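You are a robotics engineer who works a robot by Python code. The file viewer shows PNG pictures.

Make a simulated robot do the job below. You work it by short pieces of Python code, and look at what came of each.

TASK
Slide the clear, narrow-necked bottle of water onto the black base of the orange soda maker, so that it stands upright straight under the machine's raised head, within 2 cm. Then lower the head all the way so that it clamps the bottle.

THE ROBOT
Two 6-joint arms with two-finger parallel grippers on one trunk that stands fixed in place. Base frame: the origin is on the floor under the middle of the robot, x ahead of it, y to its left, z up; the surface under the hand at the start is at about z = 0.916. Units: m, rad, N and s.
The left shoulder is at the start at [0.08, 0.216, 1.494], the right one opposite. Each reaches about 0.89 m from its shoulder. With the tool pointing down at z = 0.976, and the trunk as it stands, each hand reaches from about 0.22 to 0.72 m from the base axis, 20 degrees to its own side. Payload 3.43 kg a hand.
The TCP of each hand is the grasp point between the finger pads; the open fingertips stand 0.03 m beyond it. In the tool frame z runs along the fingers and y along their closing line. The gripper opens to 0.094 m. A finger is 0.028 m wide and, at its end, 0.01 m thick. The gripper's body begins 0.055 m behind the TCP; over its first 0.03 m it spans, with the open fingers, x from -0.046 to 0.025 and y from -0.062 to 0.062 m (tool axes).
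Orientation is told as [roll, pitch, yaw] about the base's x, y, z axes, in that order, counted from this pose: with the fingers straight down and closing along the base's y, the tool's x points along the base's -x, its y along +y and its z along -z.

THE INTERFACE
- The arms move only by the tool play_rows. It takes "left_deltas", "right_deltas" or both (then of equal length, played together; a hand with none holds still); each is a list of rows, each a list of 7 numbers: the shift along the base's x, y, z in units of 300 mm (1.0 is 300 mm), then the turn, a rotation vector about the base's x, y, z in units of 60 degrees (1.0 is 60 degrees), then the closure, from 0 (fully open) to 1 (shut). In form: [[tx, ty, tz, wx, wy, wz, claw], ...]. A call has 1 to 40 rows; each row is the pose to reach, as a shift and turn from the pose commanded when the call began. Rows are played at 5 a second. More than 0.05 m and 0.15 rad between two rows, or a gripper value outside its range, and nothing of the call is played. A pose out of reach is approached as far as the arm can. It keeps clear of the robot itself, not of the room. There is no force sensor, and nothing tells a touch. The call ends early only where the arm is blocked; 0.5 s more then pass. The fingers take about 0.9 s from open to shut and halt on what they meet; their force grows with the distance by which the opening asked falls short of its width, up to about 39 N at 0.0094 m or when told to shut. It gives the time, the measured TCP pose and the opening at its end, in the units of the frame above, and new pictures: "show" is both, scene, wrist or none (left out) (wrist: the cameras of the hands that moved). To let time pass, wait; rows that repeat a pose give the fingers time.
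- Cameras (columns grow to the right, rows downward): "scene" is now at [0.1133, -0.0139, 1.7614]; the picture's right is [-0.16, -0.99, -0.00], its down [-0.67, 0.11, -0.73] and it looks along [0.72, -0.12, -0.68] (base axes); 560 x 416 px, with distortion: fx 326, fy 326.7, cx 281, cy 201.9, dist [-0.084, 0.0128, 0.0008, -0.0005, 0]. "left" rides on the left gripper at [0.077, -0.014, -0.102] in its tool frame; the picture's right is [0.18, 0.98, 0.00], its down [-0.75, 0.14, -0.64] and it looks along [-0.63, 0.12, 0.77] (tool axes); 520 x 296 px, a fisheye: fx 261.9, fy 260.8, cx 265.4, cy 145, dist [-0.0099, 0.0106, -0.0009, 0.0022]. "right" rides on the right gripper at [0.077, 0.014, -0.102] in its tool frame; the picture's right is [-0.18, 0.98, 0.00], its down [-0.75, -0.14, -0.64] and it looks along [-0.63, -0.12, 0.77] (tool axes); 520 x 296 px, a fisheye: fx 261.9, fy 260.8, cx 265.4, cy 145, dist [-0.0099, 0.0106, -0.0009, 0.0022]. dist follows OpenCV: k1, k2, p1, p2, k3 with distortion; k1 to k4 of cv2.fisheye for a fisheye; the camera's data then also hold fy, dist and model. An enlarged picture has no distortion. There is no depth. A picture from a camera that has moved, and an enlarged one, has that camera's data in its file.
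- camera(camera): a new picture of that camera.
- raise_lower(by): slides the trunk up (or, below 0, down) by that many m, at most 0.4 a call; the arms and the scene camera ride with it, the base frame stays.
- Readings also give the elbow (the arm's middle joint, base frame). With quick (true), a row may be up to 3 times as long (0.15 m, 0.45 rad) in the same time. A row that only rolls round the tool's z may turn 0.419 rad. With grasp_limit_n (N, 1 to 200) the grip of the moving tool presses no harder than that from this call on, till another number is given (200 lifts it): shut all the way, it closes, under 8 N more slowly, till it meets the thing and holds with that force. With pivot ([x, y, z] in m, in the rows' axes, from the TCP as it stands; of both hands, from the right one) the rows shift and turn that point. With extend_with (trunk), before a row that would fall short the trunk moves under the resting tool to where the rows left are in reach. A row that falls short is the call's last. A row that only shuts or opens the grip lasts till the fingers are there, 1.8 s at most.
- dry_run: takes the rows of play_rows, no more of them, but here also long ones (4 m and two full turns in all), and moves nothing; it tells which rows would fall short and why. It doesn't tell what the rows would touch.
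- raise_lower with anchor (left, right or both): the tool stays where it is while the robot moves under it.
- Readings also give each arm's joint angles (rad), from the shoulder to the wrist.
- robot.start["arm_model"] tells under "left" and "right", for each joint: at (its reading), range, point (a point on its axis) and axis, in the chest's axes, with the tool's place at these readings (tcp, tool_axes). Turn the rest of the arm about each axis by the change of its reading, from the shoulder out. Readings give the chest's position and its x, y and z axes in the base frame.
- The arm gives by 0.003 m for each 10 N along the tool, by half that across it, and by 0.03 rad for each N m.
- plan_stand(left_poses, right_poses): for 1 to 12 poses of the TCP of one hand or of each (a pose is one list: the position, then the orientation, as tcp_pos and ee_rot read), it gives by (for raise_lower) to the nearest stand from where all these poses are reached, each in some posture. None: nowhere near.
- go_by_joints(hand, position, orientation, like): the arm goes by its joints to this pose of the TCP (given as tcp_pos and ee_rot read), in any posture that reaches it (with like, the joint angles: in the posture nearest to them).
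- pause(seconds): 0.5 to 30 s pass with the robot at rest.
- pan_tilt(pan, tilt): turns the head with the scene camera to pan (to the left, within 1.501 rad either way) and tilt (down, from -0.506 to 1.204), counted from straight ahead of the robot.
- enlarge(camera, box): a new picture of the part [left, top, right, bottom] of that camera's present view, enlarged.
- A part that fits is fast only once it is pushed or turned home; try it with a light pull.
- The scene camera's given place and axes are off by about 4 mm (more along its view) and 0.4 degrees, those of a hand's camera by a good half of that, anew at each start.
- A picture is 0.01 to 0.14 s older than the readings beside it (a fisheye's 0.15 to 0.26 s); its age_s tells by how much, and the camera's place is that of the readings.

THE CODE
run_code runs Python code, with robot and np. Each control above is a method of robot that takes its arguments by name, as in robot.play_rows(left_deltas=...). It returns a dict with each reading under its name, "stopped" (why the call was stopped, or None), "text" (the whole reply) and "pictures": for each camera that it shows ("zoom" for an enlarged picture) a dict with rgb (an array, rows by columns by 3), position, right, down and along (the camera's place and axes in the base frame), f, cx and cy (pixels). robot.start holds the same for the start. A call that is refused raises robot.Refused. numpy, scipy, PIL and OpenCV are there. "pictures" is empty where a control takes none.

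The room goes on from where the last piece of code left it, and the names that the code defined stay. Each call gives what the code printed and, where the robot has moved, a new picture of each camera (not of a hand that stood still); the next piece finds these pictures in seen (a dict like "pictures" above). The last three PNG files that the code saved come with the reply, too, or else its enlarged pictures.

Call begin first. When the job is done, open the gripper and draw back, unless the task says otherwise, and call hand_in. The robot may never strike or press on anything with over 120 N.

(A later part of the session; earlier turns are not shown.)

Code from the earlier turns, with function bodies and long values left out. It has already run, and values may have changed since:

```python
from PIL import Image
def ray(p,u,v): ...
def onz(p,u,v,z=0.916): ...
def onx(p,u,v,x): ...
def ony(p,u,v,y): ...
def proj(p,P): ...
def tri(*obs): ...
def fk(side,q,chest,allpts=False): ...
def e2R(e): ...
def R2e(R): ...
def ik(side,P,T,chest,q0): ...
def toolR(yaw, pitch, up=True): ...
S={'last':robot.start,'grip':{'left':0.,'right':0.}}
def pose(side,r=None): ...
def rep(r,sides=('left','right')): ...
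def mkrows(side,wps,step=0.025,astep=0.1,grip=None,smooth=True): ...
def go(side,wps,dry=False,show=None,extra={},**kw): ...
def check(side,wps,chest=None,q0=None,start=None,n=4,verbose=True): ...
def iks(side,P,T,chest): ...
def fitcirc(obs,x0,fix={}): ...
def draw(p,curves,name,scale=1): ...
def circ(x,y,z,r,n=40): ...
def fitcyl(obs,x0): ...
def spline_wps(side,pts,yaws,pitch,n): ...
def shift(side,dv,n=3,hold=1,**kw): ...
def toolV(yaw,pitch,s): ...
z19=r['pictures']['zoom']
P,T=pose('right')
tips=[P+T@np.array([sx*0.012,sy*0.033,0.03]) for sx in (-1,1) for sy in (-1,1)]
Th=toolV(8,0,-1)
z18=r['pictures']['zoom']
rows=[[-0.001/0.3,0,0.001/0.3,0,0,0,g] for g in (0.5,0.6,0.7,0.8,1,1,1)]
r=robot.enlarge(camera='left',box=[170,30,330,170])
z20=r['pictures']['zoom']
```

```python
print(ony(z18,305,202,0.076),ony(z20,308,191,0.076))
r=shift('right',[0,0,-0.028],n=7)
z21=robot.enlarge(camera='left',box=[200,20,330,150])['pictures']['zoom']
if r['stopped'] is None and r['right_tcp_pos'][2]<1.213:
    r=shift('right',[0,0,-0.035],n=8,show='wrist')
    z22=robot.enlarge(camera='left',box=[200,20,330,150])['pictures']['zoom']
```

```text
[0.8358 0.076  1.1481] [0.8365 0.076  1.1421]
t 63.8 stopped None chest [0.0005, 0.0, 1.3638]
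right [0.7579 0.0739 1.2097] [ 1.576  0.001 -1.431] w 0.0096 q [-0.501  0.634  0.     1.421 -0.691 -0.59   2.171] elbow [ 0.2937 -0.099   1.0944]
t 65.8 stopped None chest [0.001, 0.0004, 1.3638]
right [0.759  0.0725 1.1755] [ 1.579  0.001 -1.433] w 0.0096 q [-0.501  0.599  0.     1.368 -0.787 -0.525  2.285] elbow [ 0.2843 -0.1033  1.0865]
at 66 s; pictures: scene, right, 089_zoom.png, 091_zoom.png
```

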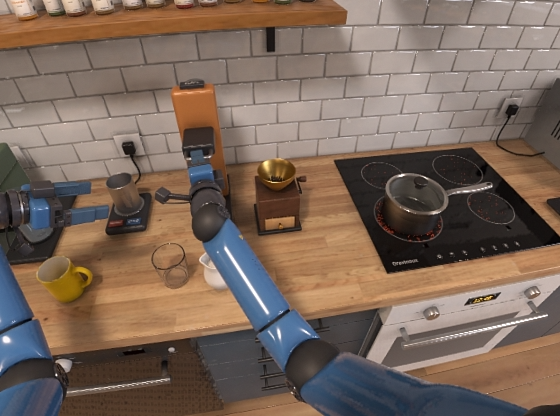

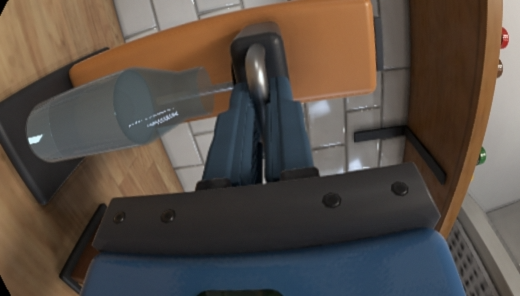

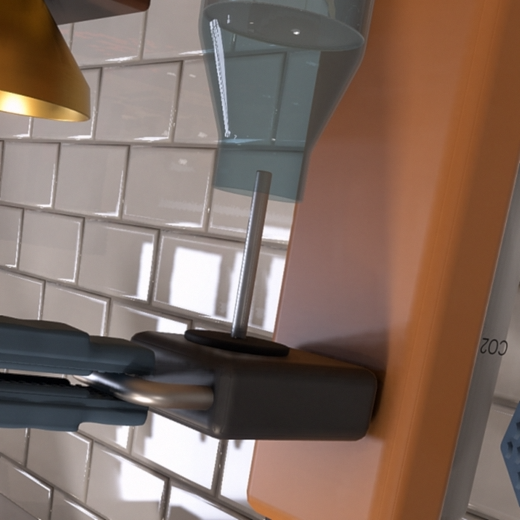

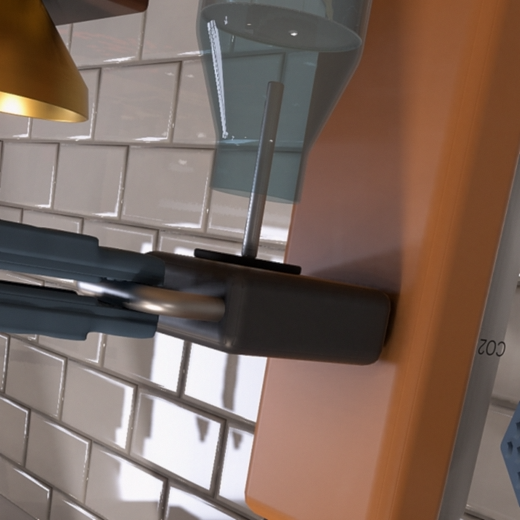

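```python
print('collar',ony(z22,249,257,0.076),'mouth',ony(z22,255,194,0.076),'tip',ony(z22,275,82,0.076))
ims=[]
for dz in (-0.014,-0.005,-0.004):
    r=shift('right',[0,0,dz],n=4)
    z=robot.enlarge(camera='left',box=[225,25,315,115])['pictures']['zoom'];ims.append(z['rgb'])
    if r['stopped']: break
Image.fromarray(np.hstack(ims)).save('a.png')
```

```text
collar [0.8345 0.076  1.1525] mouth [0.8324 0.076  1.1266] tip [0.8337 0.076  1.0818]
t 67.3 stopped None chest [0.0009, 0.0001, 1.3637]
right [0.7597 0.0735 1.1605] [ 1.573  0.    -1.433] w 0.0096 q [-0.501  0.588  0.     1.339 -0.833 -0.501  2.337] elbow [ 0.2828 -0.1028  1.082 ]
t 68.9 stopped None chest [0.0014, -0.0012, 1.3642]
right [0.7587 0.0737 1.15  ] [ 1.563  0.    -1.43 ] w 0.0096 q [-0.503  0.581  0.     1.332 -0.836 -0.499  2.346] elbow [ 0.2795 -0.1039  1.0794]
t 70.2 stopped None chest [0.0018, -0.0004, 1.3649]
right [0.7587 0.0738 1.1497] [ 1.565  0.    -1.432] w 0.0096 q [-0.503  0.583  0.     1.326 -0.845 -0.496  2.356] elbow [ 0.2833 -0.1077  1.0823]
at 70 s; pictures: scene, right, a.png
```

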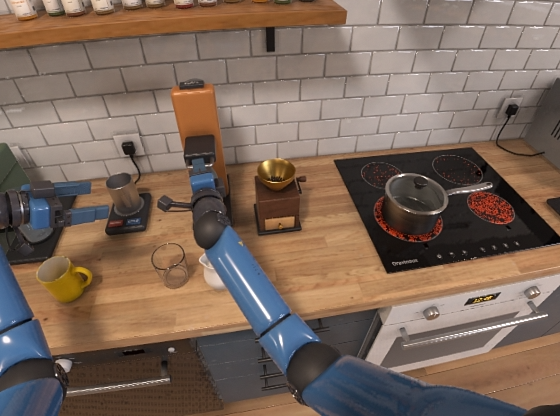

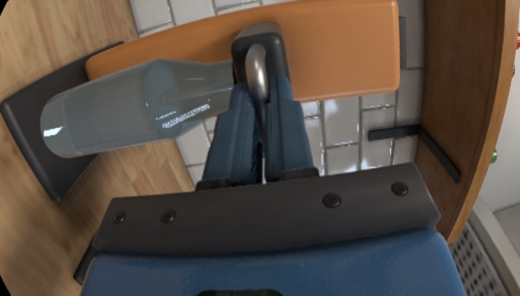

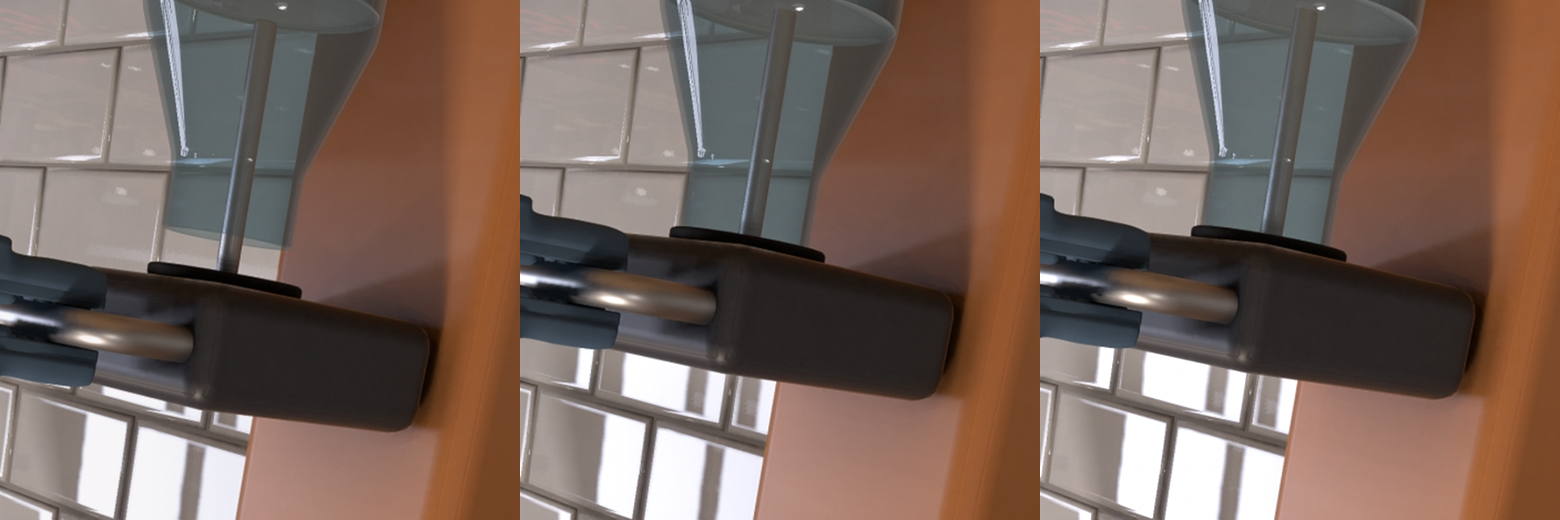

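```python
r=shift('right',[0,0,-0.003],n=3)
za=robot.enlarge(camera='left',box=[225,25,315,115])['pictures']['zoom']
print(ony(za,228,235,0.076))
r=shift('right',[0,0,0.0035],n=3)
zb=robot.enlarge(camera='left',box=[225,25,315,115])['pictures']['zoom']
Image.fromarray(np.hstack([ims[-1],za['rgb'],zb['rgb']])).save('a.png')
```

```text
t 71.1 stopped None chest [0.0006, 0.001, 1.3634]
right [0.7587 0.0738 1.1496] [ 1.57   0.    -1.432] w 0.0096 q [-0.501  0.581  0.     1.321 -0.857 -0.487  2.368] elbow [ 0.2833 -0.1077  1.0823]
[0.833  0.076  1.1257]
t 72.0 stopped None chest [0.0012, 0.0004, 1.3643]
right [0.7587 0.0738 1.1496] [ 1.57   0.    -1.432] w 0.0096 q [-0.501  0.579  0.     1.326 -0.853 -0.489  2.363] elbow [ 0.2814 -0.1067  1.0797]
at 72 s; pictures: scene, a.png
```

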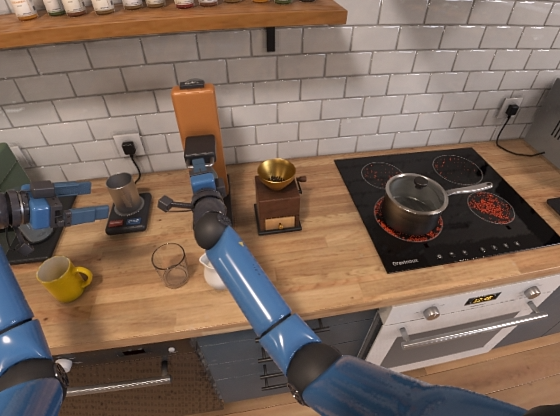

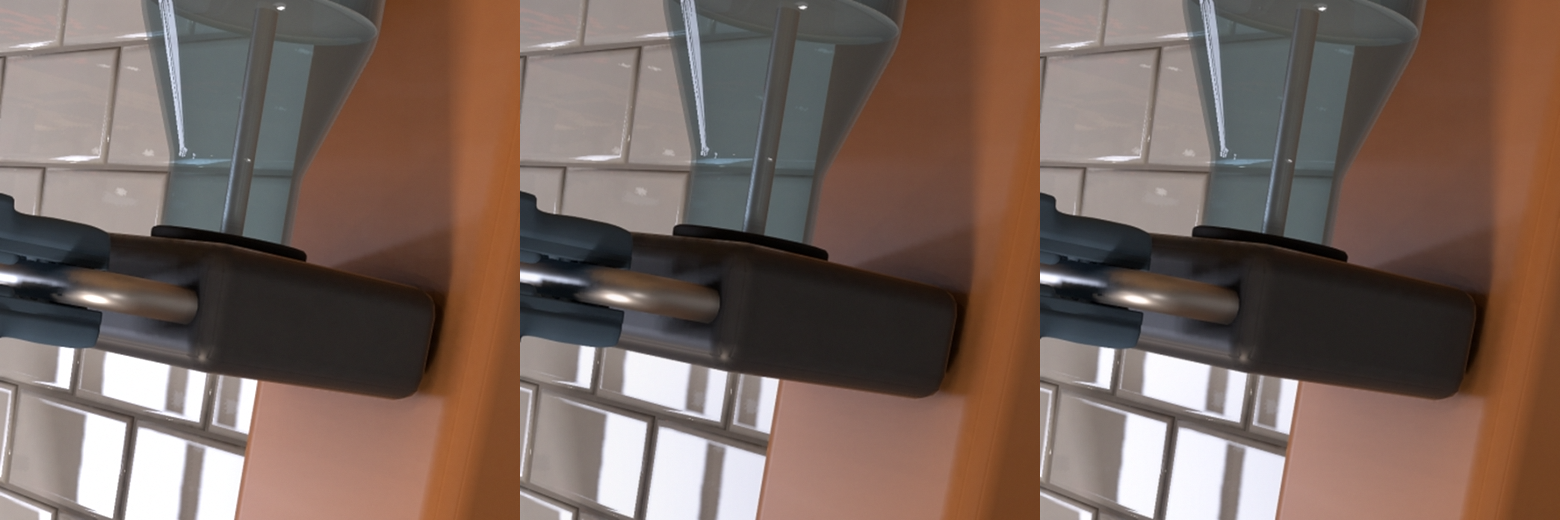

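```python
rows=[[0,0,0,0,0,0,g] for g in (0.88,0.8,0.7,0.55,0.55)]
r=robot.play_rows(right_deltas=rows);S['grip']['right']=0.55;rep(r,('right',))
P,T=pose('right')
r=go('right',[(P-0.08*T[:,2],T)],step=0.015)
S['grip']['right']=0.
wr=[([0.60,-0.06,1.2],toolV(35,5,-1))]
check('right',wr,n=2)
r=go('right',wr,step=0.025)
r=robot.pause(seconds=3)
zl=robot.enlarge(camera='left',box=[200,0,340,140])['pictures']['zoom']
zs=robot.enlarge(camera='scene',box=[140,75,290,240])['pictures']['zoom']
zr=robot.enlarge(camera='right',box=[60,0,330,160])['pictures']['zoom']
```

```text
t 74.5 stopped None chest [-0.0001, 0.0008, 1.3637]
right [0.7584 0.0738 1.148 ] [ 1.57   0.    -1.432] w 0.0426 q [-0.501  0.579  0.     1.321 -0.86  -0.485  2.37 ] elbow [ 0.2808 -0.1053  1.0804]
t 76.4 stopped None chest [-0.0001, 0.0008, 1.3637]
right [0.6793 0.0622 1.1482] [ 1.57   0.    -1.432] w 0.0426 q [-0.559  0.377  0.     1.655 -0.785 -0.614  2.257] elbow [ 0.2197 -0.1273  1.0406]
[0.64  0.001 1.174] [-0.36  0.24  0.    1.99  0.02 -0.7   1.55] err 0.000 elb [ 0.19 -0.17  1.02] wr [ 0.45 -0.07  1.18]
[ 0.6  -0.06  1.2 ] [-0.11  0.2   0.    2.17  0.61 -0.99  1.16] err 0.000 elb [ 0.19 -0.2   1.02] wr [ 0.43 -0.18  1.22]
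t 78.9 stopped None chest [-0.0001, 0.0008, 1.3637]
right [ 0.6014 -0.0606  1.2009] [ 1.484  0.001 -0.959] w 0.0937 q [-0.106  0.199  0.     2.176  0.609 -0.997  1.161] elbow [ 0.1872 -0.2026  1.0145]
at 82 s; pictures: scene, right, 109_zoom.png, 110_zoom.png, 111_zoom.png
```

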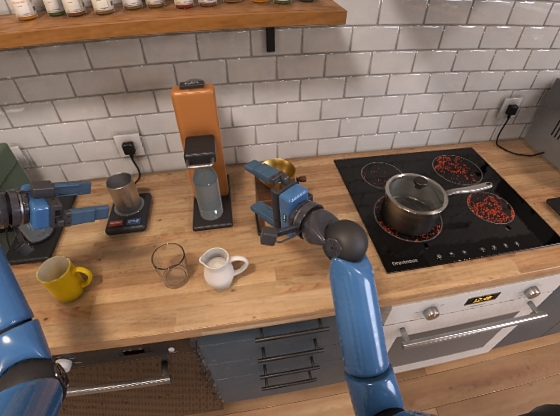

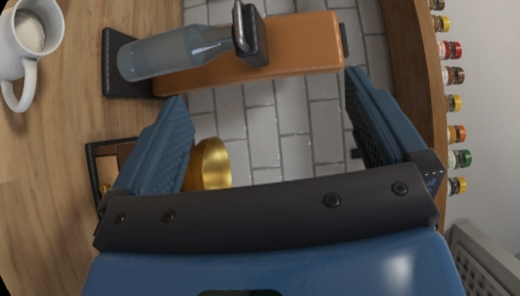

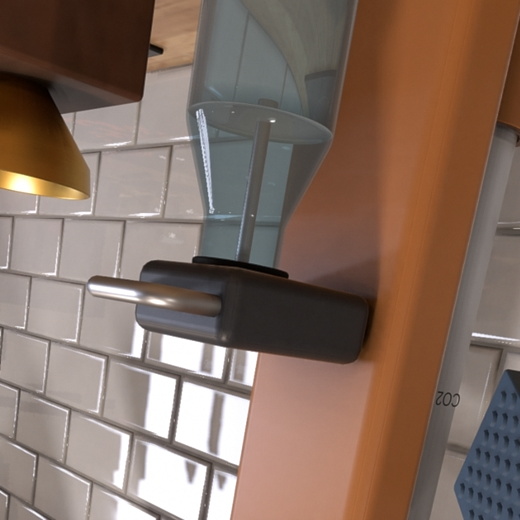

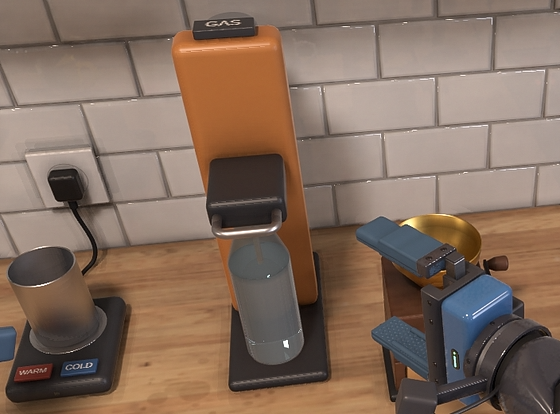

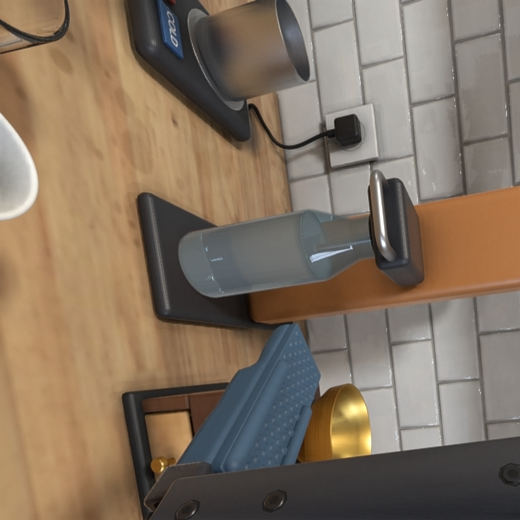

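```python
print('collar',ony(zl,241,262,0.076),'nozzle at water',ony(zl,264,121,0.076),'water centre',ony(zl,260,122,0.076))
print('handle',tri((zr,380,215),(zl,118,290)))
```

```text
collar [0.834  0.076  1.1254] nozzle at water [0.8343 0.076  1.0629] water centre [0.8321 0.076  1.0639]
handle (array([0.773 , 0.0709, 1.1499]), [0.0016, 0.0016])
at 82 s; pictures: none, as the robot has not moved
```

Request:
hand_in()

```text
Handed in.
```

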